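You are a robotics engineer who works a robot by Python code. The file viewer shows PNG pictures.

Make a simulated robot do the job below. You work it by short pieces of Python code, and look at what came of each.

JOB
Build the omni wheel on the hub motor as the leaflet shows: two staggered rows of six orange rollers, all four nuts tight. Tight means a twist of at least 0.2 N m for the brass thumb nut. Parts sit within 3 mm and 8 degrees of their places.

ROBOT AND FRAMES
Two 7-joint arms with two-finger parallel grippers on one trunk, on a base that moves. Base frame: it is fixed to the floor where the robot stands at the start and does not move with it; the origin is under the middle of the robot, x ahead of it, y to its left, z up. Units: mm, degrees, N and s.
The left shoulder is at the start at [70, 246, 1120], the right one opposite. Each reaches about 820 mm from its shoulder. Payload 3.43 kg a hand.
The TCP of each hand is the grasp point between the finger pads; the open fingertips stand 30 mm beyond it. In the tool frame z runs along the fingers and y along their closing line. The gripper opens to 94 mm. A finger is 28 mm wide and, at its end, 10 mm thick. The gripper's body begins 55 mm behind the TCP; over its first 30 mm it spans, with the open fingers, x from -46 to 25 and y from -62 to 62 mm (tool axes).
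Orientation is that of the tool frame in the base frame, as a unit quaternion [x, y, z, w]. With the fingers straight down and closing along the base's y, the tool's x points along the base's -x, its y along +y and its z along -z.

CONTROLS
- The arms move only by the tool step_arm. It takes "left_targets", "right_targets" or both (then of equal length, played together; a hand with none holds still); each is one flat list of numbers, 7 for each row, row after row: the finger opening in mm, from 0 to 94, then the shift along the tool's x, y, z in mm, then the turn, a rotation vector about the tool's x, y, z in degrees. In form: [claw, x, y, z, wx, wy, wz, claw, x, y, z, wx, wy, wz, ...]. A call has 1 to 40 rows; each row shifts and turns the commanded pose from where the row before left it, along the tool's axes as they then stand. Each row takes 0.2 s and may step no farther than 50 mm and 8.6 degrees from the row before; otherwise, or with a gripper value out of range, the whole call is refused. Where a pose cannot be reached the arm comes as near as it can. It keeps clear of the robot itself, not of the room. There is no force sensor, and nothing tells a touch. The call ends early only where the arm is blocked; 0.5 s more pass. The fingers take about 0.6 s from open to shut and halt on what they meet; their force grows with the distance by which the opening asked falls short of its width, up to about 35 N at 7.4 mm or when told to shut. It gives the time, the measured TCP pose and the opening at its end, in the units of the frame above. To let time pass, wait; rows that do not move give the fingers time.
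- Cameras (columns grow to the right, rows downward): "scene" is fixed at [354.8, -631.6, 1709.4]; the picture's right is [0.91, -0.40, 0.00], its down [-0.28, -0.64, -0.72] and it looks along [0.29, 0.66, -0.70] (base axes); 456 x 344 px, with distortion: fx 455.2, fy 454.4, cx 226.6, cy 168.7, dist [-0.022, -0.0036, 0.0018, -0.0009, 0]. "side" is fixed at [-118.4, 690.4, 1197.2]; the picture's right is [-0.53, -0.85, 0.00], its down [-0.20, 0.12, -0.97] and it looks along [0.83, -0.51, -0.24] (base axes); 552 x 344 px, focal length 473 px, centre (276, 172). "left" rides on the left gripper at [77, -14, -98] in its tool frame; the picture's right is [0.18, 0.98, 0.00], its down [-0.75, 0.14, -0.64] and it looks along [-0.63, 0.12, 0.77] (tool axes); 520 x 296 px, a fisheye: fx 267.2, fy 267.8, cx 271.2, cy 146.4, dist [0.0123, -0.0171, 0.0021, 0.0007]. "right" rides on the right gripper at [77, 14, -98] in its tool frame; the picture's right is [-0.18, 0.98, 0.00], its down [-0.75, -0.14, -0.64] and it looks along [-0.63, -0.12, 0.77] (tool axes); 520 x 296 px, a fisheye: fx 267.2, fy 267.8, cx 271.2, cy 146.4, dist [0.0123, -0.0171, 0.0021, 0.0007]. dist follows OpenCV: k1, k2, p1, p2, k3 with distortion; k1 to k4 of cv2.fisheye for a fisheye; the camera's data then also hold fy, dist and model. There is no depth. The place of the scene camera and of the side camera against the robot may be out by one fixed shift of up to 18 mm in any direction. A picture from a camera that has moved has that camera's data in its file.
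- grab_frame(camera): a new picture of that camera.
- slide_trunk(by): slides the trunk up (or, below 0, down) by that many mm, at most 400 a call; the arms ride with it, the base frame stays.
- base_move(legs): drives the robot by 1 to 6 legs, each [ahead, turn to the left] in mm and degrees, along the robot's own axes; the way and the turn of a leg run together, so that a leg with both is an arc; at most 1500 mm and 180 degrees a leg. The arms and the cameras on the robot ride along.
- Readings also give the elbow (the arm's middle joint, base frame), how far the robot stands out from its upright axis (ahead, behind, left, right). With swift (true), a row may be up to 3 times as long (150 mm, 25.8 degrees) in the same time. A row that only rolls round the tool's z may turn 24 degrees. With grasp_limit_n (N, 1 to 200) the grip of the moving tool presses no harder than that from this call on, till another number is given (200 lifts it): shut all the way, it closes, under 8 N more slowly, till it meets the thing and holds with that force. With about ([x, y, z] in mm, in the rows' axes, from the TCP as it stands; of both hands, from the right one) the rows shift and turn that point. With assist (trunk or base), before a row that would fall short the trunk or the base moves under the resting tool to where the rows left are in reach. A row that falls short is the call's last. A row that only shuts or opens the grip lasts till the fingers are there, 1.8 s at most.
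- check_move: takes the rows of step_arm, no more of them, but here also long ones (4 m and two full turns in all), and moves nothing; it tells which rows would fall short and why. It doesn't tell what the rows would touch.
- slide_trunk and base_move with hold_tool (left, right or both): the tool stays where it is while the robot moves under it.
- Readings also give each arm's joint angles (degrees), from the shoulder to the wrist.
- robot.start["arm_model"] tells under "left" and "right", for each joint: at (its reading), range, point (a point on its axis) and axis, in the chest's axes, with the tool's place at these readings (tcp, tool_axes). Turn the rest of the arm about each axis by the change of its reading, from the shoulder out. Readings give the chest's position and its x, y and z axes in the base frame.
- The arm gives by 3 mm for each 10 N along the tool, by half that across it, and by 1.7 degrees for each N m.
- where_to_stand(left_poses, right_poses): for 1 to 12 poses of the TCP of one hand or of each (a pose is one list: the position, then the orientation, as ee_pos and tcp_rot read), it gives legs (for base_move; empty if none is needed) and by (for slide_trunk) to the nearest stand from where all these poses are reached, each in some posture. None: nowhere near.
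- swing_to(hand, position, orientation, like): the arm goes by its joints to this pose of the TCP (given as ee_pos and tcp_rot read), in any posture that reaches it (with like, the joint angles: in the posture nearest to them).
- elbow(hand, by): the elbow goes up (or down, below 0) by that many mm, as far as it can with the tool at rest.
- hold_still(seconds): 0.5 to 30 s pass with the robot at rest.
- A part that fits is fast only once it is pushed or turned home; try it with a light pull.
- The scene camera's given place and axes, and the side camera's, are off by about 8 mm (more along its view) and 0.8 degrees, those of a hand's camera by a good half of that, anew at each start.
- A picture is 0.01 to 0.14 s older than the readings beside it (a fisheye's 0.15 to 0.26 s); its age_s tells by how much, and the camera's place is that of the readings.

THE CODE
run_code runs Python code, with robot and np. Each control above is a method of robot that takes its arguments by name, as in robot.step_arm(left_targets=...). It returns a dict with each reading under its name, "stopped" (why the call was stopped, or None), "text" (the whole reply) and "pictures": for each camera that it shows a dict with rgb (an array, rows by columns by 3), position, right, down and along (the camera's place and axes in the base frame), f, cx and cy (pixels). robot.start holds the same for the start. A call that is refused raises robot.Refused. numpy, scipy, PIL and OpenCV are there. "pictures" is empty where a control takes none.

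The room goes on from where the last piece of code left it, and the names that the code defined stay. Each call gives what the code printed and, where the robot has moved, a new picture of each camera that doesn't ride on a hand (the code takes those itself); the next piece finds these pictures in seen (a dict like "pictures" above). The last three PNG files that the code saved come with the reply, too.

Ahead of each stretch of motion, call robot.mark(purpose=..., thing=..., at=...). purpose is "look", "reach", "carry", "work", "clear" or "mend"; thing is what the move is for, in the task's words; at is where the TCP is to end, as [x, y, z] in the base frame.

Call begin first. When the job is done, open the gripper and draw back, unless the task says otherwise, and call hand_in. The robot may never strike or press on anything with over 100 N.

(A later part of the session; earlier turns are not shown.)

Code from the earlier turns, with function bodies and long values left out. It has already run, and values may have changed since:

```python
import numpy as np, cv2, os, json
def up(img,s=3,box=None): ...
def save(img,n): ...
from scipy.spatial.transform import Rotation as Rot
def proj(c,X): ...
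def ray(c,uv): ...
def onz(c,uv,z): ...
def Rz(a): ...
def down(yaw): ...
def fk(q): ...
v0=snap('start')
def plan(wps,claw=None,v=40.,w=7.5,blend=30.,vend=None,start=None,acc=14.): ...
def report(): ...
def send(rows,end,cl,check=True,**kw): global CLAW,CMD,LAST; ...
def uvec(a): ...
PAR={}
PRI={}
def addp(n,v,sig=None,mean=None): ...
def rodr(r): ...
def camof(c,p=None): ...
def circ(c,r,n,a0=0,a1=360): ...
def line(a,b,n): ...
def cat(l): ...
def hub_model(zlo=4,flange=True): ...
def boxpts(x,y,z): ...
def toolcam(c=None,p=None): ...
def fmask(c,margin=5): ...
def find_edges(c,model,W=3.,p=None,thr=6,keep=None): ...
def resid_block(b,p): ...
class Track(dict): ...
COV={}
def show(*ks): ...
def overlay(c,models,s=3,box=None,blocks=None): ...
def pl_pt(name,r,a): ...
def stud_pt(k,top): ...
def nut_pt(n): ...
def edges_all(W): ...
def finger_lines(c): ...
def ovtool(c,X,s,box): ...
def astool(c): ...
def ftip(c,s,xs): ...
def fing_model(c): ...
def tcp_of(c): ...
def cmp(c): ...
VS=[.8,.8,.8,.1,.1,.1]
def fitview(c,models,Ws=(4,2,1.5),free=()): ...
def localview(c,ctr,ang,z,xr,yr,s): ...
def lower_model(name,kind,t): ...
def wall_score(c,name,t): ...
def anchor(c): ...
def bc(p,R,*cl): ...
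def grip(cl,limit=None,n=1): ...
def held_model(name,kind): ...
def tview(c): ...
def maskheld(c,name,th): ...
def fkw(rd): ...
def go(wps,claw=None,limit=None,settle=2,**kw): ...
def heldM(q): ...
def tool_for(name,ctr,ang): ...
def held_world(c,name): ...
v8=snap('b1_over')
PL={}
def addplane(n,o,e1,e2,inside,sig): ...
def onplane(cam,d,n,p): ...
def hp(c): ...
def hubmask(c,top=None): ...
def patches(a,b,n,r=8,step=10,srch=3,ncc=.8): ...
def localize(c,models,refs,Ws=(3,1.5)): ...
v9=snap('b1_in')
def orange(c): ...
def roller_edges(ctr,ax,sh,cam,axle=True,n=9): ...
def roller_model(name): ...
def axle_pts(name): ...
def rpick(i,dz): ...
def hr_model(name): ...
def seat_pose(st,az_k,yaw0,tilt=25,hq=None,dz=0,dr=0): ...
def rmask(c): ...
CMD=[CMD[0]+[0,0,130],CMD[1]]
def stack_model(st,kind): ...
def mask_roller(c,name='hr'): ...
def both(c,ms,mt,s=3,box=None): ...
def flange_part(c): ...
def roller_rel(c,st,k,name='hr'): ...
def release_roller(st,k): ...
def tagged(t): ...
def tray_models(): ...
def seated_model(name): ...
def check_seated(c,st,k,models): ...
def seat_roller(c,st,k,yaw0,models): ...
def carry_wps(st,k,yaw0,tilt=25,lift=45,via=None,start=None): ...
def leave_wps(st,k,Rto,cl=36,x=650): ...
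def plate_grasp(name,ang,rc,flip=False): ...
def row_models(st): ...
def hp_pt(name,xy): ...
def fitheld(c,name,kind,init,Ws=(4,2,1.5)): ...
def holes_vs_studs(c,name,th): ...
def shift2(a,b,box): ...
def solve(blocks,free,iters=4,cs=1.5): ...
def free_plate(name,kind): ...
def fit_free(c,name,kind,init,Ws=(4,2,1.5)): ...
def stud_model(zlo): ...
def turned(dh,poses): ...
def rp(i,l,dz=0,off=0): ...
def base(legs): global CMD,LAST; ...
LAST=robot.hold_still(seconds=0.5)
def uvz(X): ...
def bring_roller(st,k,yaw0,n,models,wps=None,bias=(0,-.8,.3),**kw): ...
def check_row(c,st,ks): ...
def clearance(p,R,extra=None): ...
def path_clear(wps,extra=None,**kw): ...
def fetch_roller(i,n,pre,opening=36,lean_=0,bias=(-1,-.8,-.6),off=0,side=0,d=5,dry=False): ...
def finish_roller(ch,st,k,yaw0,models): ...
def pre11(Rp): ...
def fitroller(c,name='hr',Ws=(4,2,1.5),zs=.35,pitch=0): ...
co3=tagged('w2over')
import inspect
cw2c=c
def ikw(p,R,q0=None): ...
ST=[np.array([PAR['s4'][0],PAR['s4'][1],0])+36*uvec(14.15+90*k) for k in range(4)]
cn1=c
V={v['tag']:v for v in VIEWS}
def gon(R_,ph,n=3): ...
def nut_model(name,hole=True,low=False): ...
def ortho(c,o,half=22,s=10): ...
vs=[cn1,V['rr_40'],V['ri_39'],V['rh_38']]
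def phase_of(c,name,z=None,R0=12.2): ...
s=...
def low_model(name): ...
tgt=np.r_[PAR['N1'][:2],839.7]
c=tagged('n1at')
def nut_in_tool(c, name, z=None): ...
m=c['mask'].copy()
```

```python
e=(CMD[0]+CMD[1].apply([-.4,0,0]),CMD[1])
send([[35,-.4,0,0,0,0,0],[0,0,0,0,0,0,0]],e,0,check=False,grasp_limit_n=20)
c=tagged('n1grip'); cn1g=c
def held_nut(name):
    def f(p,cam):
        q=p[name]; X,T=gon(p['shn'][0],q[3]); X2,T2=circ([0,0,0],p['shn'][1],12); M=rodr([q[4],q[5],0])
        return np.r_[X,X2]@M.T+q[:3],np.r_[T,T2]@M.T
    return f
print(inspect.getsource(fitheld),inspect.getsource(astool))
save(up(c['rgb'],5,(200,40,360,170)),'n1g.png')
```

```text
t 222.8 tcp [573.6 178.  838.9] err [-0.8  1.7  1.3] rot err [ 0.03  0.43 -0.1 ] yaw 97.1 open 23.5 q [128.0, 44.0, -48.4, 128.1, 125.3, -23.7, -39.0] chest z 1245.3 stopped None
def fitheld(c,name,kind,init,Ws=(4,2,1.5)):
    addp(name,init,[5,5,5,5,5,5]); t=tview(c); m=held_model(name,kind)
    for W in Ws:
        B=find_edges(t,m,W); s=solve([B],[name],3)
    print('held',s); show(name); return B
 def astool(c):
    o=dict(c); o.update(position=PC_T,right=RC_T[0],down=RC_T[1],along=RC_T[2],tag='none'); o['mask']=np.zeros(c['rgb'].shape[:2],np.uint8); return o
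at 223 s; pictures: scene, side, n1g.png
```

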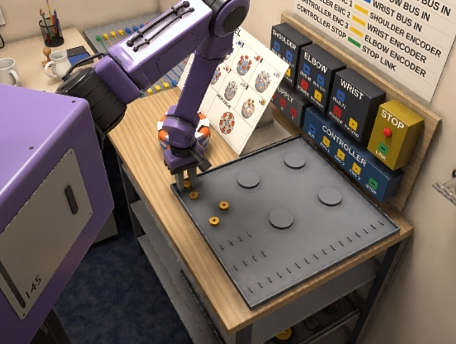

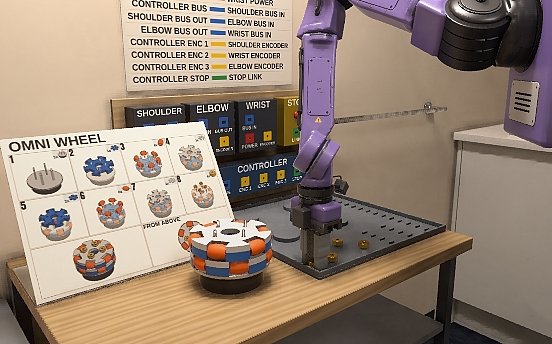

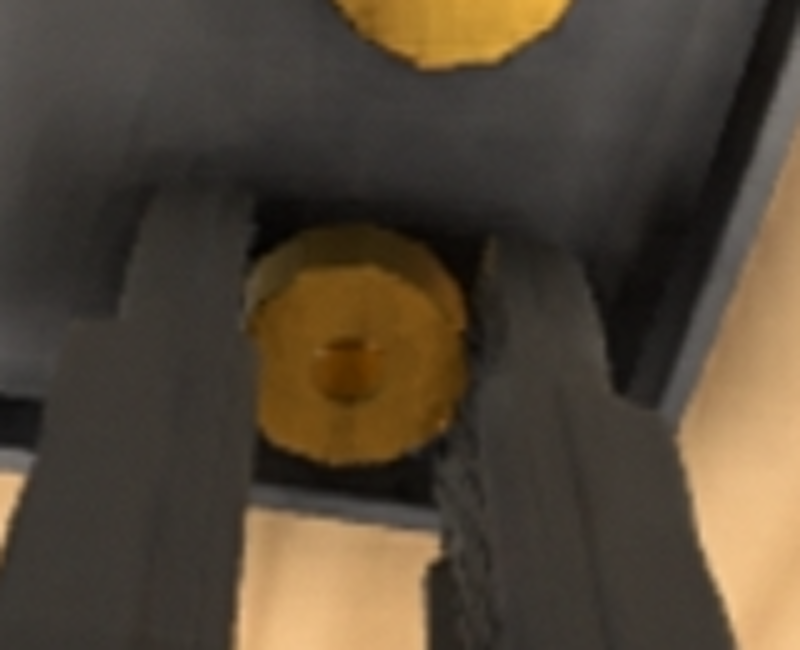

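```python
def fit_hn(c,name='hn',init=None,fixz=False):
    init=PAR[name].copy() if init is None else init
    addp(name,init,[3,3,.01 if fixz else 1.,20,1,1]); t=tview(c); t['mask']=fmask(c,1)
    for W in (3,2,1.5):
        B=find_edges(t,held_nut(name),W); s=solve([B],[name],3)
    print('held nut',s,PAR[name].round(2),COV[name].round(2)); return B
fit_hn(cn1g,init=[0,0,20.4,15,0,0])
k=2; y0=250.
wps=[(CMD[0]+[0,0,40],down(100)),([585,225,962],down(175)),bc([*ST[k][:2],962],down(y0-8)),bc([*ST[k][:2],948.5],down(y0))]
rows,end,cl=plan(wps,blend=20,w=8.3); print(len(rows))
robot.mark(purpose='carry',thing='first brass thumb nut',at=[float(ST[k][0]),float(ST[k][1]),942.])
go(wps,blend=20,w=8.3)
c=tagged('n1hov'); cn1h=c; save(up(c['rgb'],2),'n1h.png'); print(LAST["left joints allow a turn about the tool's z of"])
```

```text
held nut (32, np.float64(0.4693461368247667)) [ 0.56 -0.1  19.39 14.67 -0.85 -1.02] [0.47 0.12 0.72 2.29 0.78 0.71]
21
t 227.9 tcp [586.8 326.  946. ] err [-2.   1.3 -0.4] rot err [ 0.06  0.55 -0.11] yaw -110.0 open 23.5 q [135.5, 40.8, -79.7, 116.1, 81.6, -46.8, 157.2] chest z 1245.2 stopped None
[350.0, -10.0]
at 228 s; pictures: scene, side, n1h.png
```

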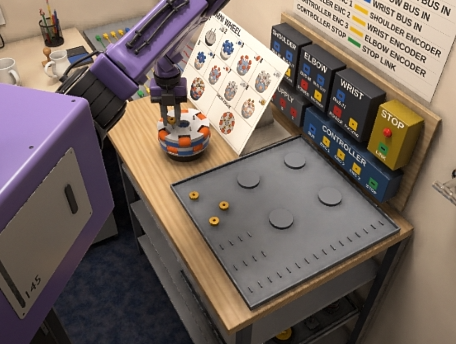

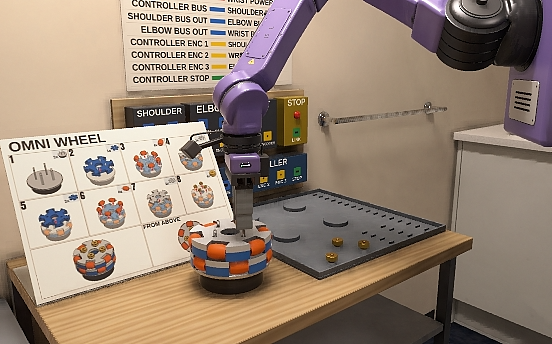

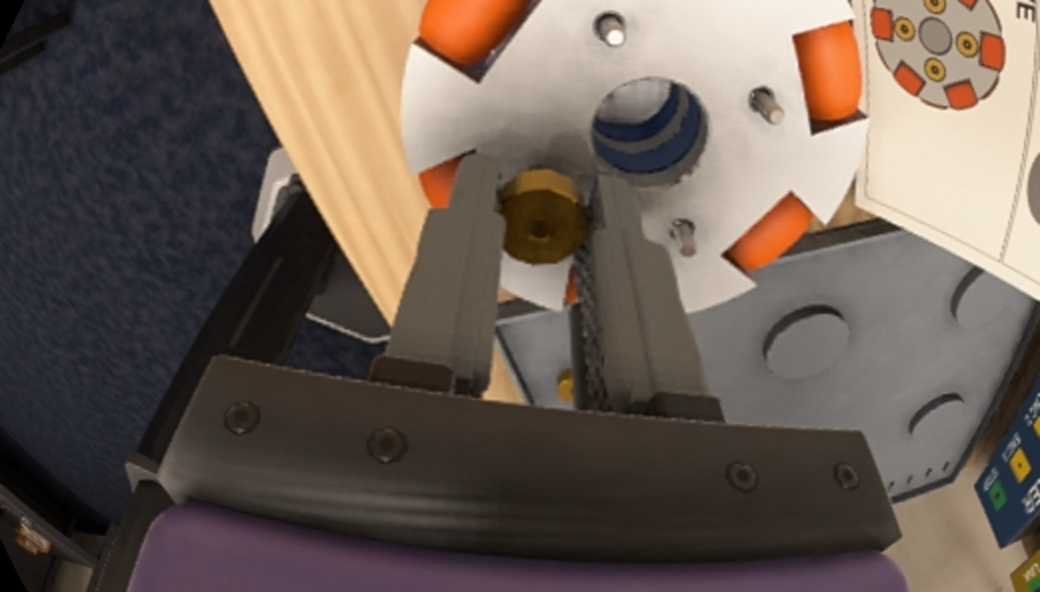

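```python
def nutmask(c,extra=()):
    m=fmask(c,3); tc=toolcam(); mm=np.zeros_like(m)
    P=np.r_[circ([0,0,19],13.5,24)[0],circ([0,0,31],13.5,24)[0]]
    cv2.fillConvexPoly(mm,cv2.convexHull(proj(tc,P).round().astype(np.int32)),1)
    cam=camof(c)
    for o in extra:
        P=np.r_[circ([o[0],o[1],897],13.5,24)[0],circ([o[0],o[1],913],13.5,24)[0]]
        cv2.fillConvexPoly(mm,cv2.convexHull(proj(cam,P).round().astype(np.int32)),1)
    c['mask']=m|cv2.dilate(mm,np.ones((5,5),np.uint8))
addp('tips',np.r_[np.array(ST)[:,:2].ravel(),908.7,2.3],[1]*8+[1,.5])
def tip_model(ks):
    def f(p,cam):
        t=p['tips']; l=[]
        for k in ks:
            s=np.array([t[2*k],t[2*k+1],0]); d=s-cam['position']; n=np.array([-d[1],d[0],0]); n/=np.linalg.norm(n); a=np.degrees(np.arctan2(d[1],d[0]))
            for sg in(-1,1): l.append(line(s+sg*p['rs_'][0]*n+[0,0,901],s+sg*p['rs_'][0]*n+[0,0,t[8]-1.5],3))
            l.append(circ(s+[0,0,t[8]],t[9],8))
        return cat(l)
    return f
c=cn1h; nutmask(c); c['top']=58
PM=free_plate('s4','w')
localize(c,[PM],[],Ws=(5,3,1.5,1.5))
save(overlay(c,[PM,tip_model([0,1,2,3])],4,(190,0,450,170)),'o.png')
print(PAR['rs_'])
for v in (cn1h,):
    fit_hn(v,init=[0,0,20.4,15,0,0],fixz=True); p,R=tcp_of(v); print(p+R.apply([PAR['hn'][0],PAR['hn'][1],34.5]),ST[2])
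```

```text
loc (95, np.float64(0.3237145513642518)) 0 [0.25 0.21 0.17 0.08 0.08 0.05]
n1hov_70 visual-cmd [-2.08  0.69  0.64] [ 0.07  0.49 -0.28] visual-reading [-0.07 -0.65  1.05]
[2.90022743]
held nut (26, np.float64(0.29930682689651394)) [-0.32 -0.04 20.4  14.66 -0.7   1.6 ] [0.06 0.09 0.01 2.33 0.74 0.45]
[586.5439797  325.18188498 912.55052585] [586.51764427 324.98158113   0.        ]
at 228 s; pictures: o.png
```

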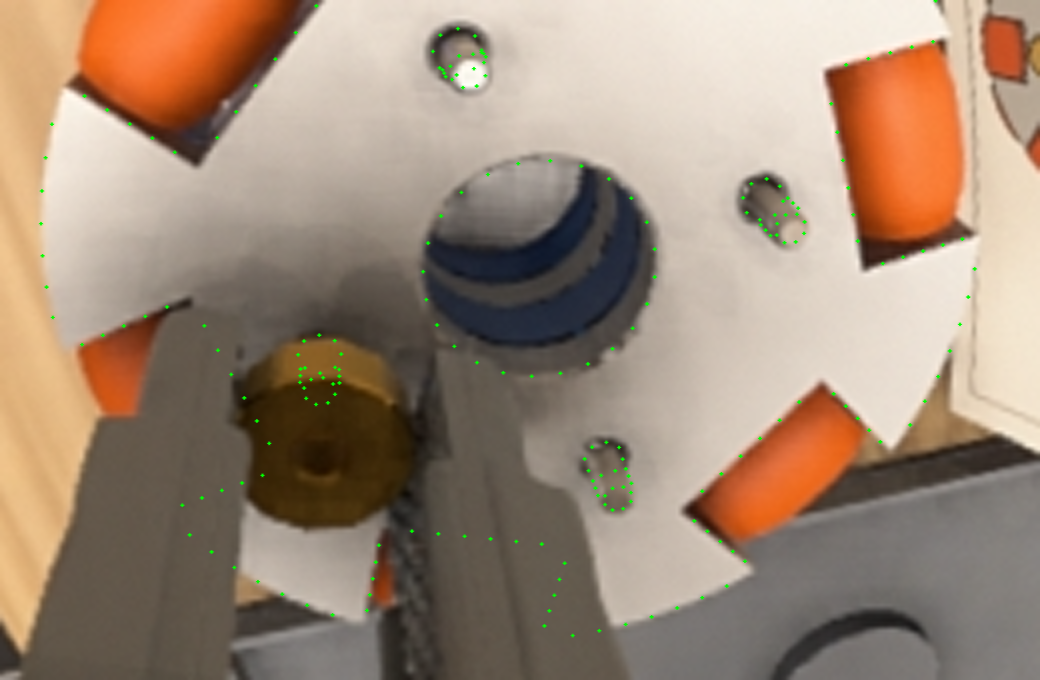

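```python
def look(tag,k,extra=(),quiet=False,fixz=True):
    c=tagged(tag); nutmask(c,extra); c['top']=58
    B,s=fitview(c,[PM],(5,3,1.5,1.5)); p,R=tcp_of(c)
    st=R.inv().apply(np.r_[ST[k][:2],912]-p)
    print(c['tag'],s,'tcp',p.round(2),'vis-cmd',(p-c['cmd'][0]).round(2),(R*c['cmd'][1].inv()).as_rotvec(degrees=True).round(2),'vis-read',(p-np.array(c['rd']['left_ee_pos'])).round(2),'stud in tool',st[:2].round(2),'axis-stud',((p+R.apply([0,0,p[2]-912]))[:2]-ST[k][:2]).round(2))
    return c
go([(CMD[0]+[0,-.2,-6.5],CMD[1])],v=2.5,acc=2.5,vend=1)
cn1i=c=look('n1in',2); fit_hn(c,init=[-.3,0,20.4,15,0,0],fixz=True)
save(overlay(c,[PM],4,(190,0,450,170)),'o.png')
d=robot.grab_frame(camera='side')['pictures']['side']; save(up(d['rgb'],7,(180,190,290,275)),'side.png')
```

```text
t 229.1 tcp [587.7 324.7 941. ] err [-1.1  0.2  1.1] rot err [ 0.06  0.55 -0.11] yaw -110.0 open 23.5 q [135.4, 41.6, -79.0, 115.8, 81.7, -46.0, 156.7] chest z 1245.2 stopped None
n1in_71 (95, np.float64(0.3168042575483084)) tcp [586.74 324.22 941.85] vis-cmd [-2.08 -0.24  1.95] [-0.07  0.53 -0.17] vis-read [-0.96 -0.48  0.85] stud in tool [ 0.63 -0.4 ] axis-stud [ 0.16 -0.73]
held nut (26, np.float64(0.3337327298635751)) [-0.32  0.01 20.4  14.3  -0.63  1.66] [0.06 0.1  0.01 2.35 0.74 0.45]
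at 229 s; pictures: scene, side, o.png, side.png
```

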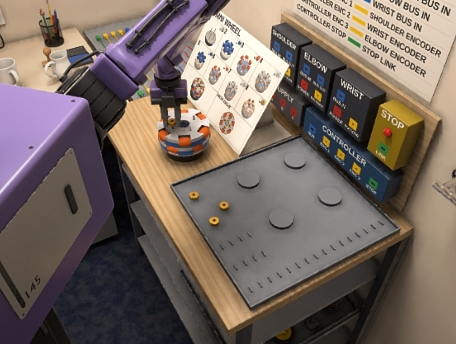

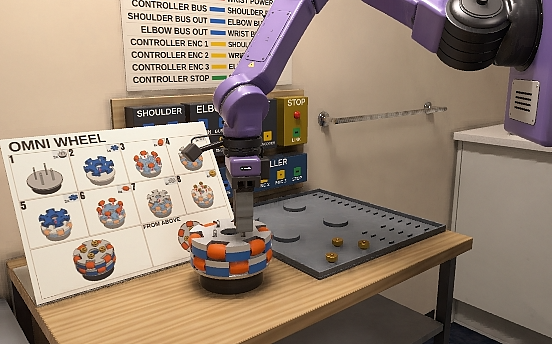

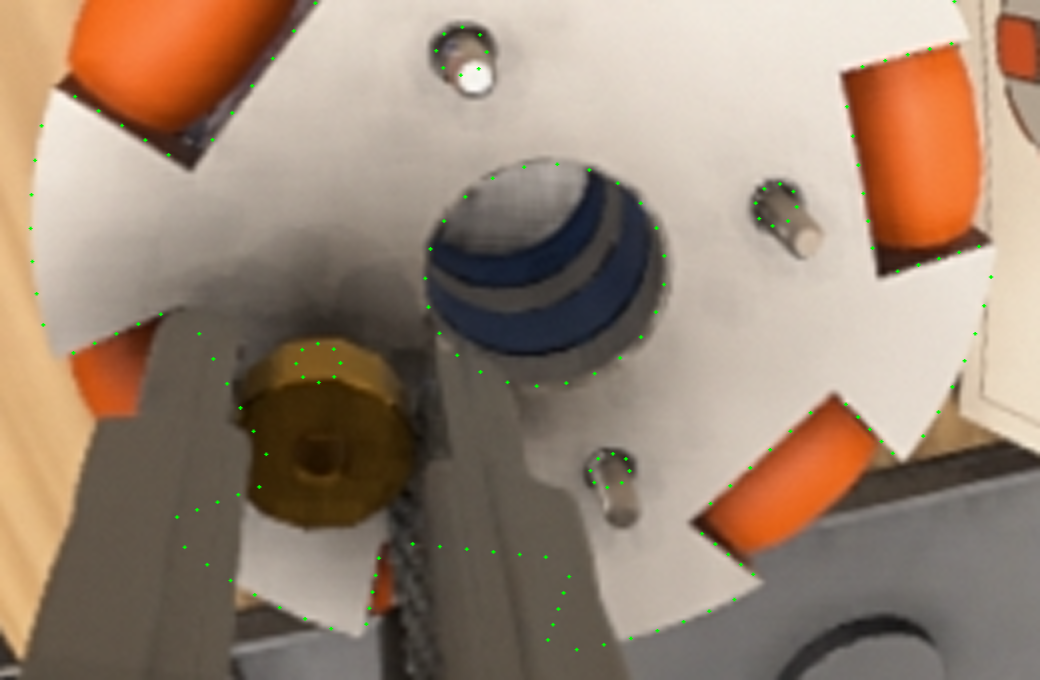

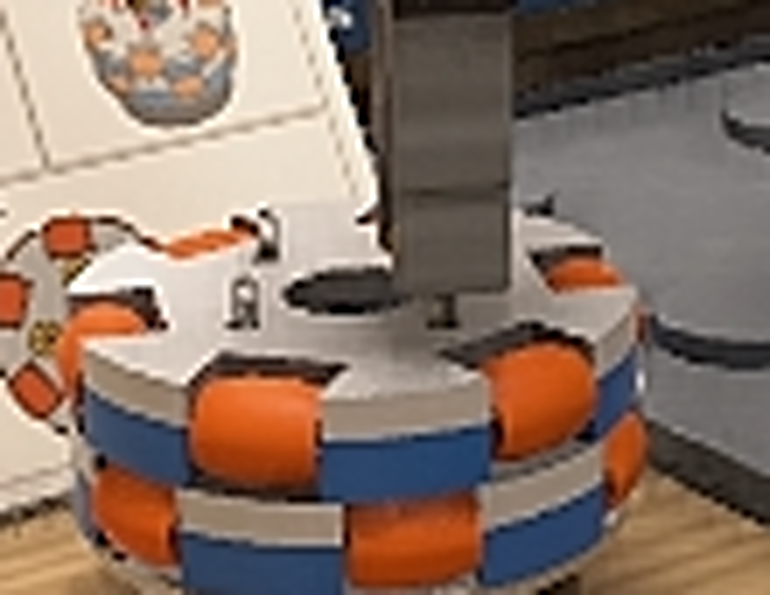

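```python
go([(CMD[0]+[0,.7,-2.5],CMD[1])],v=1.5,acc=1.5,vend=1)
cn1j=c=look('n1in',2); fit_hn(c,init=[-.3,0,20.4,15,0,0],fixz=True)
```

```text
t 230.2 tcp [587.6 324.7 940.9] err [-1.2 -0.5  3.5] rot err [-0.1   0.58 -0.11] yaw -110.0 open 23.5 q [135.4, 41.7, -79.0, 115.6, 81.6, -46.1, 156.7] chest z 1246.1 stopped None
n1in_72 (99, np.float64(0.29513053801971423)) tcp [586.63 324.19 941.76] vis-cmd [-2.18 -0.96  4.35] [-0.08  0.51 -0.18] vis-read [-0.97 -0.51  0.86] stud in tool [ 0.69 -0.32] axis-stud [ 0.06 -0.76]
held nut (29, np.float64(0.32032453646632575)) [-0.34  0.03 20.4  15.37 -0.39  1.67] [0.06 0.09 0.01 2.31 0.73 0.45]
at 230 s; pictures: scene, side
```

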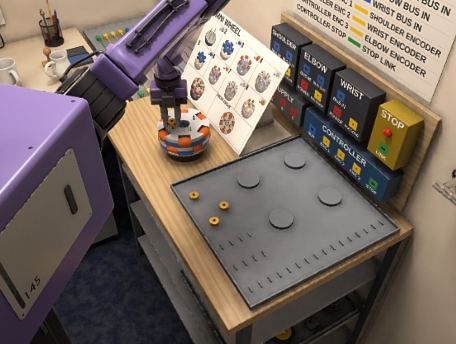

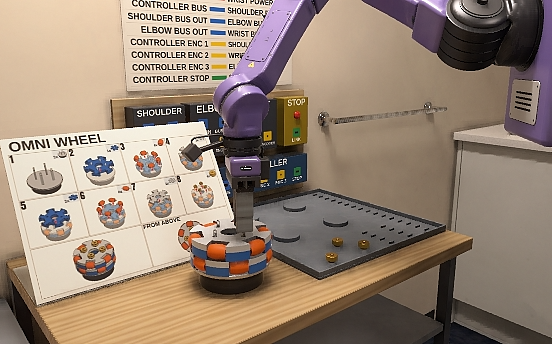

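```python
def roll_rows(ang,cl,mx=23.9,ease=(10,18)):
    s=np.sign(ang); a=abs(ang); n=1
    while True:
        st=np.array([min([mx]+([ease[i]] if i<len(ease) else [])+([ease[n-1-i]] if n-1-i<len(ease) else [])) for i in range(n)])
        if st.sum()>=a: break
        n+=1
    return [[cl,0,0,0,0,0,s*x] for x in st*a/st.sum()]
def run(rows,check=True,**kw):
    p,R=CMD
    for r_ in rows: p=p+R.apply(r_[1:4]); R=R*Rot.from_rotvec(r_[4:],degrees=True)
    send(rows,(p,R),rows[-1][0],check=check,**kw)
Z=lambda cl,n=1:[[cl,0,0,0,0,0,0]]*n
robot.mark(purpose='work',thing='first brass thumb nut',at=[float(ST[2][0]),float(ST[2][1]),932.])
run(roll_rows(180,0,ease=(12,))+Z(0,1))
cn1k=c=look('n1t',2); fit_hn(c,init=[-.3,0,20.4,15,0,0],fixz=True)
save(overlay(c,[PM],3,(130,0,430,200)),'o.png')
```

```text
t 232.5 tcp [586.2 326.6 937.9] err [-2.6  1.4  0.5] rot err [ 0.04 -0.02  0.05] yaw 70.2 open 23.5 q [153.4, 43.8, -84.6, 115.8, 62.3, -33.5, -18.0] chest z 1244.5 stopped None
n1t_73 (87, np.float64(0.5306816809149503)) tcp [586.6  328.09 938.95] vis-cmd [-2.21  2.94  1.54] [0.12 0.14 0.21] vis-read [0.4  1.49 1.05] stud in tool [ 3.11 -0.89] axis-stud [0.21 3.23]
held nut (33, np.float64(0.3915046337571883)) [-0.26  0.19 20.4  14.24  0.5   1.11] [0.06 0.08 0.01 2.3  0.72 0.49]
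at 232 s; pictures: scene, side, o.png
```

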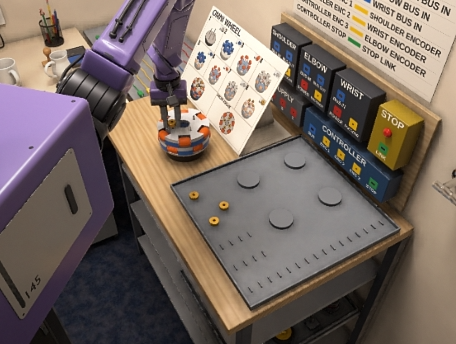

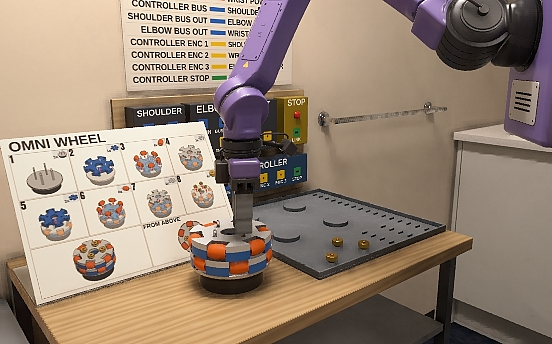

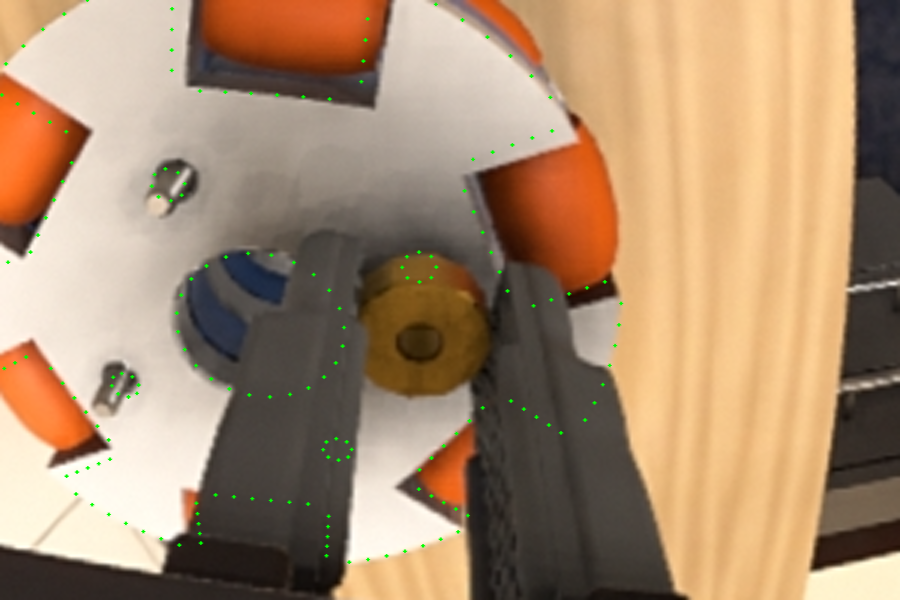

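```python
cn1k=c=look('n1t',2); fit_hn(c,init=[-.3,0,20.4,15,0,0],fixz=True)
save(overlay(c,[PM],2),'o.png'); print(c.get('age_s'))
```

```text
n1t_74 (91, np.float64(0.5042853717724171)) tcp [586.54 328.14 939.03] vis-cmd [-2.27  2.99  1.62] [0.08 0.11 0.28] vis-read [0.34 1.54 1.13] stud in tool [ 3.13 -0.94] axis-stud [0.17 3.26]
held nut (33, np.float64(0.5064603754829604)) [-0.22  0.23 20.4  15.32  0.68  1.09] [0.06 0.08 0.01 2.44 0.73 0.48]
0.215
at 232 s; pictures: o.png
```

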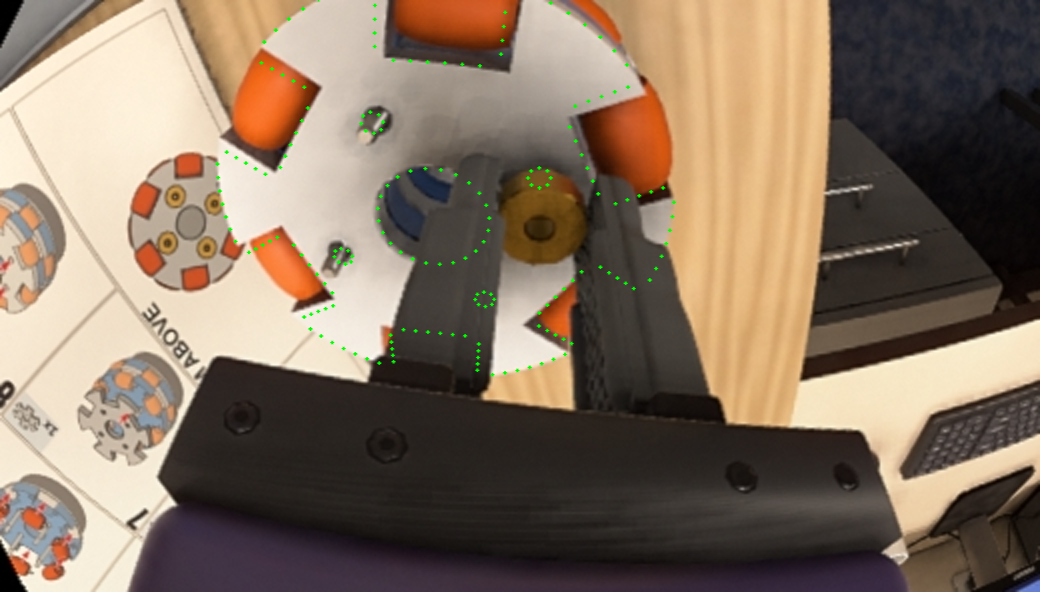

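```python
c=cn1k; PAR['v_'+c['tag']][:]=0; nutmask(c); c['top']=72
localize(c,[],[cw2c,cn1,v8,v9,v0,co3])
S4=PAR['s4'].copy()
addp('wp',S4+[0,0,-3,0,0,0],[3,3,6,.3,.3,.3])
WM=free_plate('wp','w')
for W in (6,3,1.5,1.5):
    B=find_edges(c,WM,W); s=solve([B],['wp'],3)
print(s); show('wp'); p,R=tcp_of(c); print(p)
def stud_xy(k,q=None):
    q=PAR['wp'] if q is None else q; return q[:2]+36*uvec(q[2]+90*k)[:2]
print(stud_xy(2), R.inv().apply(np.r_[stud_xy(2),912]-p))
save(overlay(c,[WM],2),'o.png')
```

```text
loc (0, 0) 10 [0.47 0.46 0.48 0.09 0.09 0.09]
n1t_74 visual-cmd [-2.18  0.38  1.85] [0.09 0.05 0.28] visual-reading [ 0.43 -1.06  1.36]
(111, np.float64(0.2330766224757343))
wp [621.78 331.22  11.05 897.29   0.09  -0.11] +- [0.06 0.06 0.05 0.11 0.09 0.1 ]
[586.63404525 325.5397506  939.25629017]
[586.44494953 324.31662813] [ 1.37591076 -0.10260583 27.24946754]
at 232 s; pictures: o.png
```

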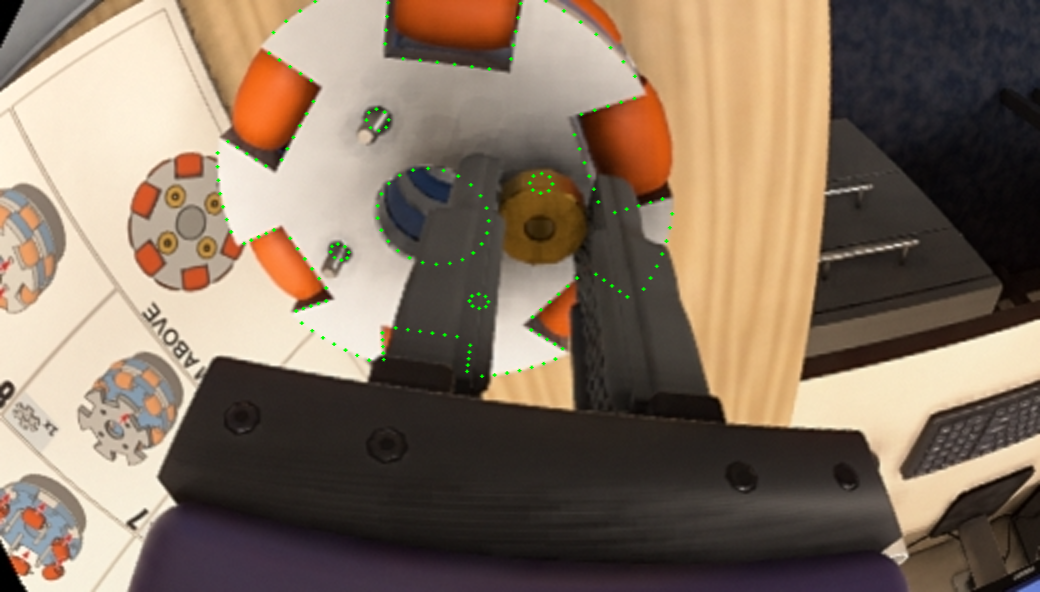

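```python
def jac(q):
    p0,R0,_=fk(q); J=[]
    for i in range(7):
        d=np.zeros(7); d[i]=.01; p,R,_=fk(q+d); J.append(np.r_[(p-p0)/.01,(R*R0.inv()).as_rotvec(degrees=True)/.01*5])
    return np.array(J).T
def null(q,ref=None):
    n=np.linalg.svd(jac(q))[2][-1]
    return n*np.sign(n@ref) if ref is not None else n*np.sign(n[0])
q0=np.array(LAST['left_joint angles']); 
for sg in (1,-1):
    q=q0.copy(); n=null(q)*sg
    for i in range(41):
        if i%4==0: print(sg,i*2.5,q.round(0),'n7',round(n[6]*sg,3),'elbow',(np.array(LAST['chest axes']).T@fk(q)[2][3]+LAST['chest position']).round(0))
        q=q+2.5*null(q+1.25*n,n); n=null(q,n)
print(LAST['left_elbow'],LAST["left joints allow a turn about the tool's z of"])
```

```text
1 0.0 [153.  44. -85. 116.  62. -34. -18.] n7 0.325 elbow [ 581.  145. 1412.]
1 10.0 [158.  44. -86. 116.  55. -31. -14.] n7 0.395 elbow [ 569.  156. 1418.]
1 20.0 [163.  44. -88. 116.  48. -28. -10.] n7 0.453 elbow [ 558.  166. 1423.]
1 30.0 [167.  44. -89. 116.  41. -26.  -5.] n7 0.499 elbow [ 547.  175. 1426.]
1 40.0 [171.  44. -91. 116.  33. -25.  -0.] n7 0.535 elbow [ 537.  183. 1429.]
1 50.0 [175.  44. -92. 116.  26. -24.   5.] n7 0.561 elbow [ 528.  190. 1430.]
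1 60.0 [178.  44. -93. 116.  18. -23.  11.] n7 0.581 elbow [ 518.  197. 1432.]
1 70.0 [181.  44. -94. 116.  11. -23.  17.] n7 0.595 elbow [ 509.  204. 1432.]
1 80.0 [184.  44. -95. 116.   4. -23.  23.] n7 0.604 elbow [ 500.  210. 1432.]
1 90.0 [188.  44. -96. 116.  -3. -23.  29.] n7 0.61 elbow [ 491.  217. 1432.]
1 100.0 [191.  43. -97. 116. -10. -24.  35.] n7 0.612 elbow [ 482.  223. 1431.]
-1 0.0 [153.  44. -85. 116.  62. -34. -18.] n7 0.325 elbow [ 581.  145. 1412.]
-1 10.0 [148.  43. -83. 116.  69. -37. -21.] n7 0.248 elbow [ 594.  133. 1404.]
-1 20.0 [142.  43. -81. 116.  76. -41. -23.] n7 0.168 elbow [ 606.  121. 1394.]
-1 30.0 [136.  42. -79. 116.  82. -45. -24.] n7 0.092 elbow [ 618.  107. 1382.]
-1 40.0 [130.  41. -77. 116.  88. -50. -25.] n7 0.022 elbow [ 630.   94. 1368.]
-1 50.0 [124.  40. -76. 116.  94. -55. -25.] n7 -0.041 elbow [ 640.   80. 1352.]
-1 60.0 [118.  39. -74. 116.  99. -60. -24.] n7 -0.095 elbow [ 649.   67. 1334.]
-1 70.0 [112.  37. -73. 116. 105. -65. -23.] n7 -0.144 elbow [ 656.   55. 1315.]
-1 80.0 [106.  36. -72. 116. 110. -71. -21.] n7 -0.187 elbow [ 661.   43. 1294.]
-1 90.0 [100.  34. -71. 116. 115. -76. -19.] n7 -0.227 elbow [ 665.   32. 1273.]
-1 100.0 [ 94.  32. -71. 116. 121. -82. -17.] n7 -0.263 elbow [ 666.   23. 1251.]
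[583.1, 145.5, 1413.1] [170.0, -190.0]
at 232 s; pictures: none, as the robot has not moved
```

```python
robot.mark(purpose='reach',thing='first brass thumb nut (regrip for the next turn)',at=[586.5,324.5,938.])
run([[36,0,0,0,0,0,0]],check=False)
LAST=robot.elbow(hand='left',by=-50); report(); print(LAST['left_elbow'],null(np.array(LAST['left_joint angles']))[6])
run(roll_rows(-180,36,ease=(12,))+Z(36,1)); print(LAST['left_elbow'],null(np.array(LAST['left_joint angles']))[6])
c=tagged('n1re'); cn1r=c; save(up(c['rgb'],2),'o.png')
```

```text
t 233.0 tcp [586.4 326.7 937.9] err [-2.4  1.5  0.5] rot err [ 0.04 -0.02  0.05] yaw 70.2 open 35.7 q [153.4, 43.8, -84.6, 115.8, 62.2, -33.5, -18.0] chest z 1244.5 stopped None
t 234.2 tcp [587.5 325.6 939.5] err [-1.3  0.4  2.1] rot err [0.13 0.04 0.05] yaw 70.2 open 35.7 q [128.8, 40.8, -77.1, 115.8, 89.2, -50.8, -24.7] chest z 1245.1 stopped None
[633.8, 91.7, 1365.4] 0.008758022482570866
t 236.6 tcp [587.1 325.3 939.6] err [-1.7  0.1  2.2] rot err [0.03 0.39 0.14] yaw -109.7 open 35.7 q [128.6, 40.7, -77.0, 115.6, 88.6, -51.0, 155.9] chest z 1245.2 stopped None
[629.8, 90.7, 1363.4] 0.01532867088346283
at 237 s; pictures: scene, side, o.png
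```

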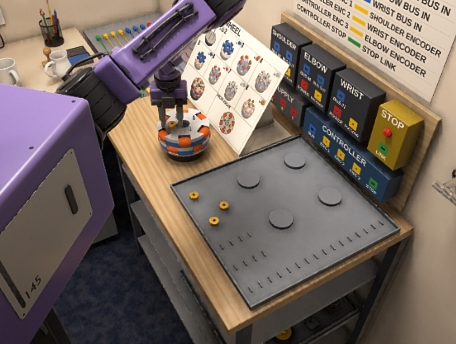

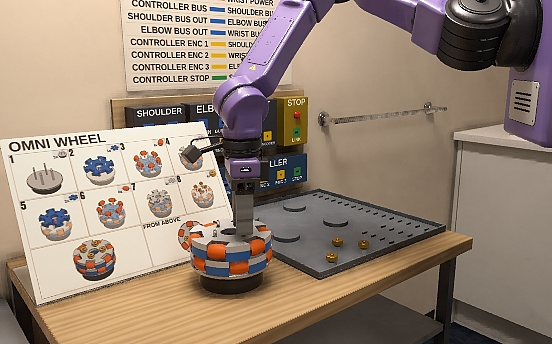

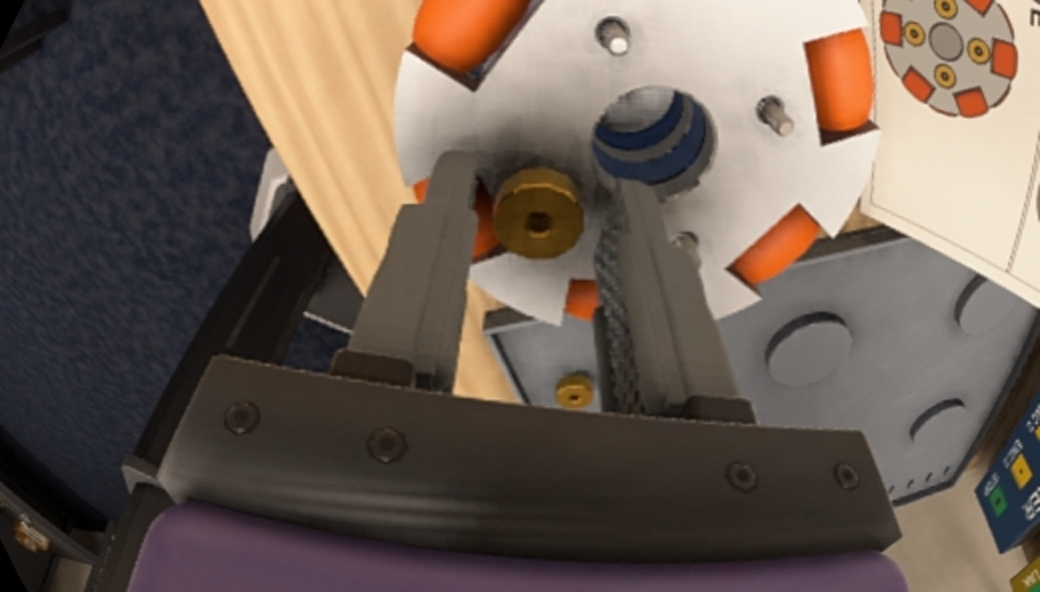

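```python
PAR['wp'][3:]=[897.1,0,0]
def plate_fix(c,k=None,extra=(),Ws=(6,3,1.5,1.5),loc=None,name='wp'):
    nutmask(c,extra); c['top']=72
    addp(name,PAR[name].copy(),[3,3,6,.001,.001,.001]); T_=[]
    if loc: T_=localize(c,[],loc)
    m=free_plate(name,'w')
    for W in Ws:
        B=find_edges(c,m,W); s=solve([B]+T_,[name,'v_'+c['tag']],3)
    c['wp']=PAR[name].copy(); return s
def nut_on(name,c):
    def f(p,cam):
        q=p[name]; w=c['wp']; o=np.r_[w[:2]+Rz(w[2]).apply([q[0],q[1],0])[:2],897.1+q[2]]; X,T=gon(p['shn'][0],q[3]+w[2]); return cat([(X+o,T),circ(o,p['shn'][1],12)])
    return f
for c in (cn1k,cn1r):
    print(plate_fix(c),c['wp'].round(2),tcp_of(c)[0].round(2)); c['mask']=fmask(c,1)
addp('no',[-36,0,21.6,0],[1,1,3,30])
best=[]
for ph in (0,10,20):
    PAR['no'][:]=[-36,0,21.6,ph]; PRI['no'][0][3]=ph
    for W in (3,1.5,1.5):
        B=[find_edges(c,nut_on('no',c),W) for c in (cn1k,cn1r)]; s=solve(B,['no'],3)
    print(s,PAR['no'].round(2),COV['no'].round(2))
for c in (cn1k,cn1r):
    p,R=tcp_of(c); q=PAR['no']; w=c['wp']; o=np.r_[w[:2]+Rz(w[2]).apply([q[0],q[1],0])[:2],897.1+q[2]]; print('nut top in tool',R.inv().apply(o-p).round(2), 'tool z axis',R.apply([0,0,1]).round(4))
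save(np.hstack([overlay(c,[nut_on('no',c)],6,(225,60,315,150)) for c in (cn1k,cn1r)]),'o.png')
```

```text
(111, np.float64(0.2987806104401603)) [622.56 331.81  10.97 897.1    0.    -0.  ] [587.45 326.25 938.95]
(90, np.float64(0.29938844547268245)) [622.12 333.98  14.49 897.1    0.    -0.  ] [587.63 325.43 939.1 ]
(70, np.float64(0.7323985011259981)) [-35.46   1.39  21.73   1.61] [0.05 0.05 0.08 1.87]
(73, np.float64(0.7135330185816092)) [-35.5    1.48  21.55   8.27] [0.05 0.05 0.08 1.64]
(76, np.float64(0.7572792949712777)) [-35.55   1.43  21.6   18.88] [0.05 0.05 0.08 1.75]
nut top in tool [-0.05  0.22 20.25] tool z axis [ 0.0061  0.0037 -1.    ]
nut top in tool [ 0.83 -0.61 20.4 ] tool z axis [ 0.0002  0.0022 -1.    ]
at 237 s; pictures: o.png
```

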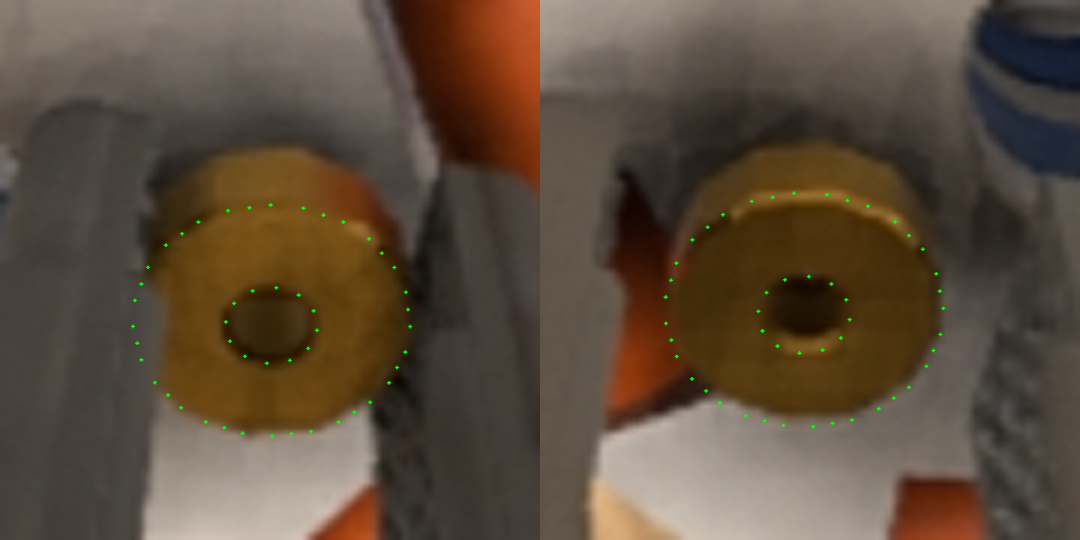

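```python
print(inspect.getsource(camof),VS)
def roll_loc(c,refs,offs=(-4,-2,0,2,4),extra=()):
    nutmask(c,extra); c['top']=72; nm='v_'+c['tag']; best=None
    for o in offs:
        set_roll(c,o); n=sum(len(b['ua']) for r_ in refs for pl in PL for b in patches(c,r_,pl,srch=4)); print(o,n,end='; ')
        if best is None or n>best[0]: best=(n,o)
    set_roll(c,best[1]); PRI[nm]=(PAR[nm].copy(),np.array([1,1,1,.5,.5,2.]))
    return localize(c,[],refs)
```

```text
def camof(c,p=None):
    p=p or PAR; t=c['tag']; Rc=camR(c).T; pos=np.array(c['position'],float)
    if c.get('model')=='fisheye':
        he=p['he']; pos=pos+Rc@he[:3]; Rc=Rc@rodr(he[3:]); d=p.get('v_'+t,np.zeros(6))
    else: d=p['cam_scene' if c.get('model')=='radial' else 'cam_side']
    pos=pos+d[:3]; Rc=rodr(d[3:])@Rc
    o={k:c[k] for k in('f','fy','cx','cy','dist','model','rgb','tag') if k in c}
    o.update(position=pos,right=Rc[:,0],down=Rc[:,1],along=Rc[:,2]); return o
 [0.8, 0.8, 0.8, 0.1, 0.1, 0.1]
at 237 s; pictures: none, as the robot has not moved
```

```python
def set_roll(c,o):
    p=np.array(c['rd']['left_ee_pos']); d=np.array(c['position'])-p
    PAR['v_'+c['tag']]=np.r_[Rz(o).apply(d)-d,0,0,o]
def roll_loc(c,refs,offs=(-4,-3,-2,-1,0,1,2,3,4),extra=()):
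    nutmask(c,extra); c['top']=72; nm='v_'+c['tag']; best=None
    for o in offs:
        set_roll(c,o); n=sum(len(b['ua']) for r_ in refs[:3] for pl in PL for b in patches(c,r_,pl,srch=3)); print(o,n,end='; ')
        if best is None or n>best[0]: best=(n,o)
    set_roll(c,best[1]); PRI[nm]=(PAR[nm].copy(),np.array([1.2,1.2,.8,.2,.2,2.]))
    return localize(c,[],refs)
for c,refs in ((cn1k,[cw2c,cn1,v8,v9,v0,co3]),(cn1r,[cn1h,cn1j,v8,v9,v0,co3])):
    T_=roll_loc(c,refs)
    addp('wp',[621.4,333.8,14.2,897.1,0,0],[3,3,6,.001,.001,.001])
    for W in (6,3,1.5,1.5):
        B=find_edges(c,WM,W); s=solve([B]+T_,['wp','v_'+c['tag']],3)
    c['wp']=PAR['wp'].copy(); print(s,c['wp'].round(2)); cmp(c)
```

```text
-4 3; -3 2; -2 0; -1 1; 0 3; 1 4; 2 31; 3 38; 4 42; loc (0, 0) 89 [0.49 0.4  0.33 0.09 0.11 0.07]
n1t_74 visual-cmd [-2.12  0.19  1.62] [0.07 0.14 3.54] visual-reading [ 0.49 -1.25  1.13]
(111, np.float64(0.2574704565868149)) [621.39 333.03  14.31 897.1    0.     0.  ]
n1t_74 visual-cmd [-2.08  0.28  1.68] [0.03 0.16 3.54] visual-reading [ 0.53 -1.17  1.19]
-4 26; -3 30; -2 37; -1 109; 0 123; 1 56; 2 54; 3 46; 4 40; loc (0, 0) 143 [0.41 0.25 0.08 0.07 0.07 0.04]
n1re_75 visual-cmd [-1.81  0.08  1.74] [-0.15  0.49 -0.03] visual-reading [-0.1  -0.07 -0.45]
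(89, np.float64(0.300010452261498)) [621.37 333.53  14.31 897.1   -0.     0.  ]
n1re_75 visual-cmd [-1.87  0.04  1.72] [-0.13  0.48 -0.02] visual-reading [-0.16 -0.1  -0.47]
at 237 s; pictures: none, as the robot has not moved
```

```python
def nut_on(name,c,low=True):
    def f(p,cam):
        q=p[name]; w=c['wp']; o=np.r_[w[:2]+Rz(w[2]).apply([q[0],q[1],0])[:2],897.1+q[2]]; X,T=gon(p['shn'][0],q[3]+w[2]); M=rodr([q[4],q[5],0])
        d=c['position'][:2]-o[:2]; a=np.degrees(np.arctan2(d[1],d[0]))
        near=(X[:,:2]@d/np.linalg.norm(d))>7.5 if '_near' not in c else c['_near']; c['_near']=near
        X2,T2=circ([0,0,0],p['shn'][1],12)
        XX=np.r_[X,X2,X[near]-[0,0,p['shn'][2]]]; TT=np.r_[T,T2,T[near]]
        return XX@M.T+o,TT@M.T
    return f
ims=[]
for c in (cn1k,cn1r):
    c['mask']=fmask(c,1)
    for ph in (0,10,20):
        addp('no',[-36,0.5,21.6,ph,0,0],[1,1,3,30,3,3]); c.pop('_near',None)
        for W in (3,1.5,1.5):
            B=find_edges(c,nut_on('no',c),W); s=solve([B],['no'],3)
        print(s,PAR['no'].round(2),COV['no'].round(2))
    ims.append(np.vstack([overlay(c,[nut_on('no',c)],6,(225,70,315,145)),up(np.clip(c['rgb']*1.8,0,255).astype(np.uint8),6,(225,70,315,145))]))
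save(np.hstack(ims),'o.png')
d=robot.grab_frame(camera='side')['pictures']['side']; save(up(d['rgb'],7,(180,190,290,275)),'side.png')
```

```text
(42, np.float64(0.40444214548976576)) [-36.08   0.04  24.02  -5.17  -2.57  -1.68] [0.13 0.3  0.53 1.98 0.59 0.98]
(43, np.float64(0.31410720748321)) [-36.     0.36  23.45  14.97  -2.6   -1.8 ] [0.12 0.28 0.49 1.87 0.59 0.9 ]
(43, np.float64(0.27432736633902394)) [-35.95   0.34  23.52  15.79  -2.88  -1.35] [0.12 0.27 0.48 1.83 0.56 0.87]
(53, np.float64(0.39001866665066853)) [-35.86   0.34  19.69   2.93   3.69  -0.56] [0.13 0.25 0.45 1.62 0.57 0.8 ]
(53, np.float64(0.3266185059909121)) [-36.    -0.02  19.1   13.08   3.72  -0.66] [0.12 0.24 0.43 1.61 0.57 0.81]
(53, np.float64(0.30131883826070216)) [-36.07   0.01  19.07  13.18   3.51  -1.53] [0.12 0.25 0.45 1.64 0.57 0.79]
at 237 s; pictures: o.png, side.png
```

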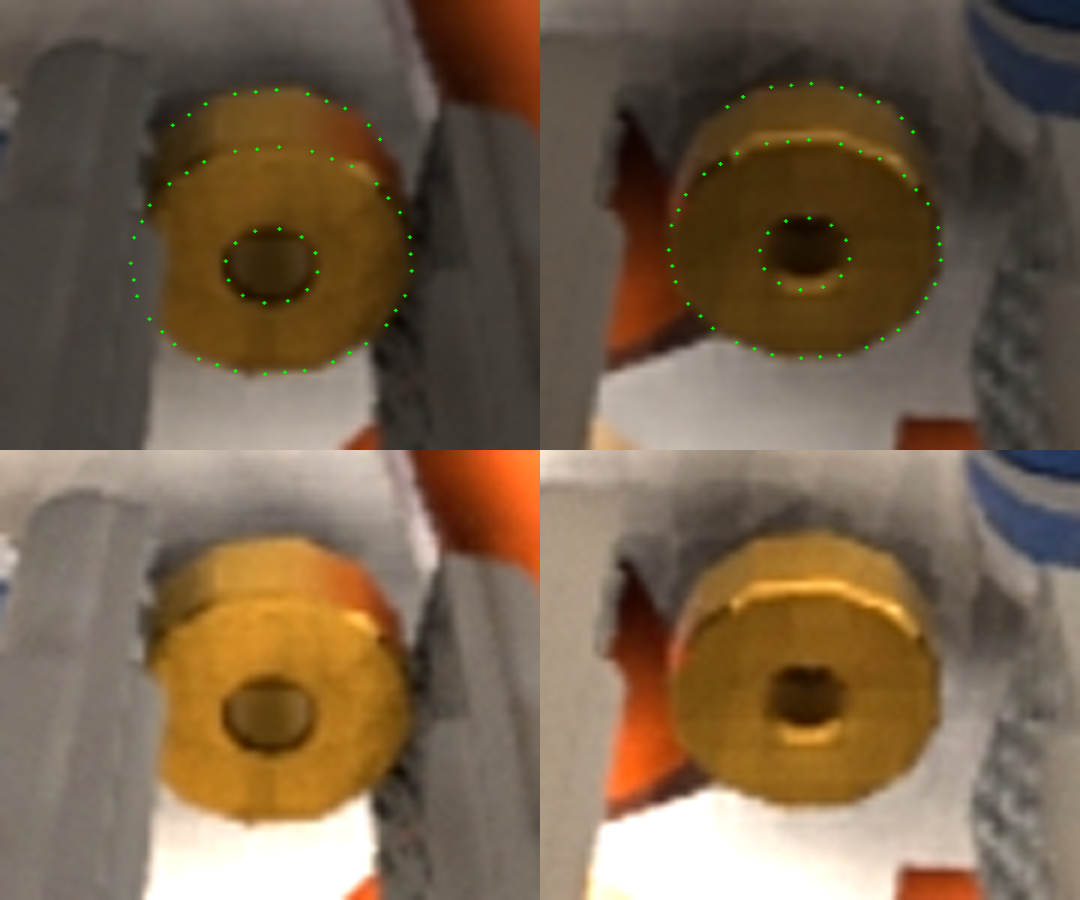

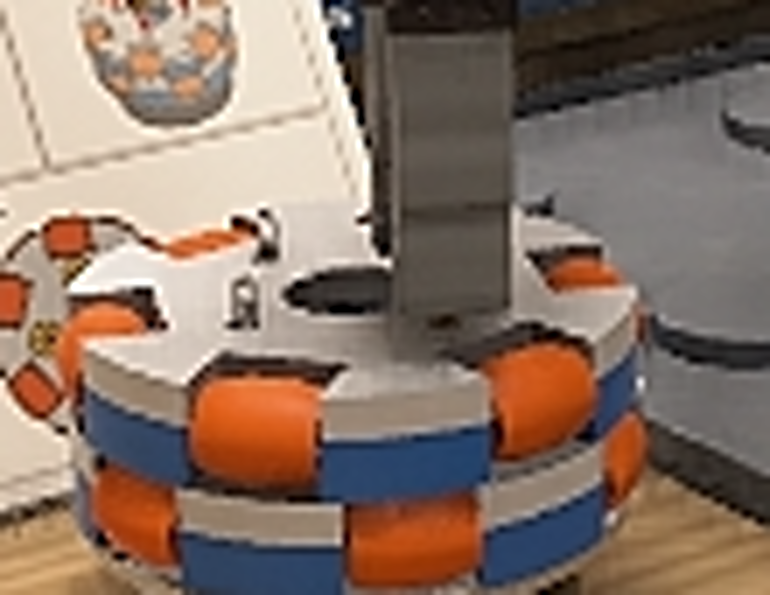

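```python
def look(tag,k,extra=(),nut=True,z0=None,img=False):
    c=tagged(tag); nm='v_'+c['tag']; nutmask(c,[stud_xy(j) for j in extra]); c['top']=72
    addp('wp',PAR['wp'].copy(),[3,3,6,.001,.001,.001])
    for W in (6,3,1.5,1.5):
        B=find_edges(c,WM,W); s=solve([B],['wp',nm],3)
    c['wp']=PAR['wp'].copy(); p,R=tcp_of(c); sx=stud_xy(k); c['off']=(p+R.apply([0,0,p[2]-914]))[:2]-sx; c['hz']=p[2]-897.1
    print(c['tag'],s[0],round(s[1],2),'plate',c['wp'][:3].round(2),'tcp above plate',round(c['hz'],2),'z vis-cmd',round(p[2]-c['cmd'][0][2],2),'axis-stud',c['off'].round(2),'stud in tool',R.inv().apply(np.r_[sx,914]-p)[:2].round(2),'tilt',np.degrees(R.apply([0,0,1])[:2]).round(2))
    if nut:
        c['mask']=fmask(c,1); res=[]; u=36*uvec(90*k)
        for ph in (0,10,20):
            addp('no',[u[0],u[1],c['hz']-20 if z0 is None else z0,ph,0,0],[.15,.15,3,30,3,3]); c.pop('_near',None)
            for W in (3,1.5,1.5):
                B=find_edges(c,nut_on('no',c),W); s=solve([B],['no'],3)
            res.append((s[1]/np.sqrt(s[0]),s,PAR['no'].copy()))
        r=min(res,key=lambda r:r[0]); PAR['no']=r[2]; c['no']=r[2]; c.pop('_near',None)
        print('   nut top above plate',r[2][2].round(2),'in tool z',round(c['hz']-r[2][2],2),'phase',round(r[2][3]%30,1),'xy',(r[2][:2]-u[:2]).round(2),'tilt',r[2][4:].round(1),r[1][0],round(r[1][1],2))
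    if img: save(np.hstack([overlay(c,[WM,nut_on('no',c)] if nut else [WM],2,(100,0,440,225)),up(np.clip(c['rgb']*1.6,0,255).astype(np.uint8),6,(225,70,315,145))]),'o.png')
    return c
c=look('n1re',2)
d=np.r_[-c['off'],-(c['hz']-c['no'][2]-19.3)]; print(d)
go([(CMD[0]+d,CMD[1],33)],v=2.5,acc=2.5)
c=look('n1re',2,img=True)
```

```text
n1re_76 90 0.28 plate [622.02 334.12  14.49] tcp above plate 41.99 z vis-cmd 1.68 axis-stud [0.38 0.5 ] stud in tool [-0.6  -0.19] tilt [0.   0.13]
   nut top above plate 19.18 in tool z 22.81 phase 13.1 xy [-0.07 -0.  ] tilt [ 3.9 -1.3] 52 0.26
[-0.38358158 -0.50204817 -3.50870444]
t 237.5 tcp [588.  326.3 935.6] err [-0.4  1.6  1.7] rot err [0.03 0.39 0.14] yaw -109.7 open 32.9 q [128.5, 41.2, -76.5, 115.4, 88.7, -50.4, 155.6] chest z 1245.2 stopped None
n1re_77 96 0.33 plate [622.09 334.38  14.29] tcp above plate 38.61 z vis-cmd 1.81 axis-stud [ 0.91 -0.05] stud in tool [-0.26 -0.87] tilt [-0.1   0.18]
   nut top above plate 19.47 in tool z 19.14 phase 13.2 xy [0.06 0.01] tilt [ 3.9 -0. ] 52 0.3
at 238 s; pictures: scene, side, o.png
```

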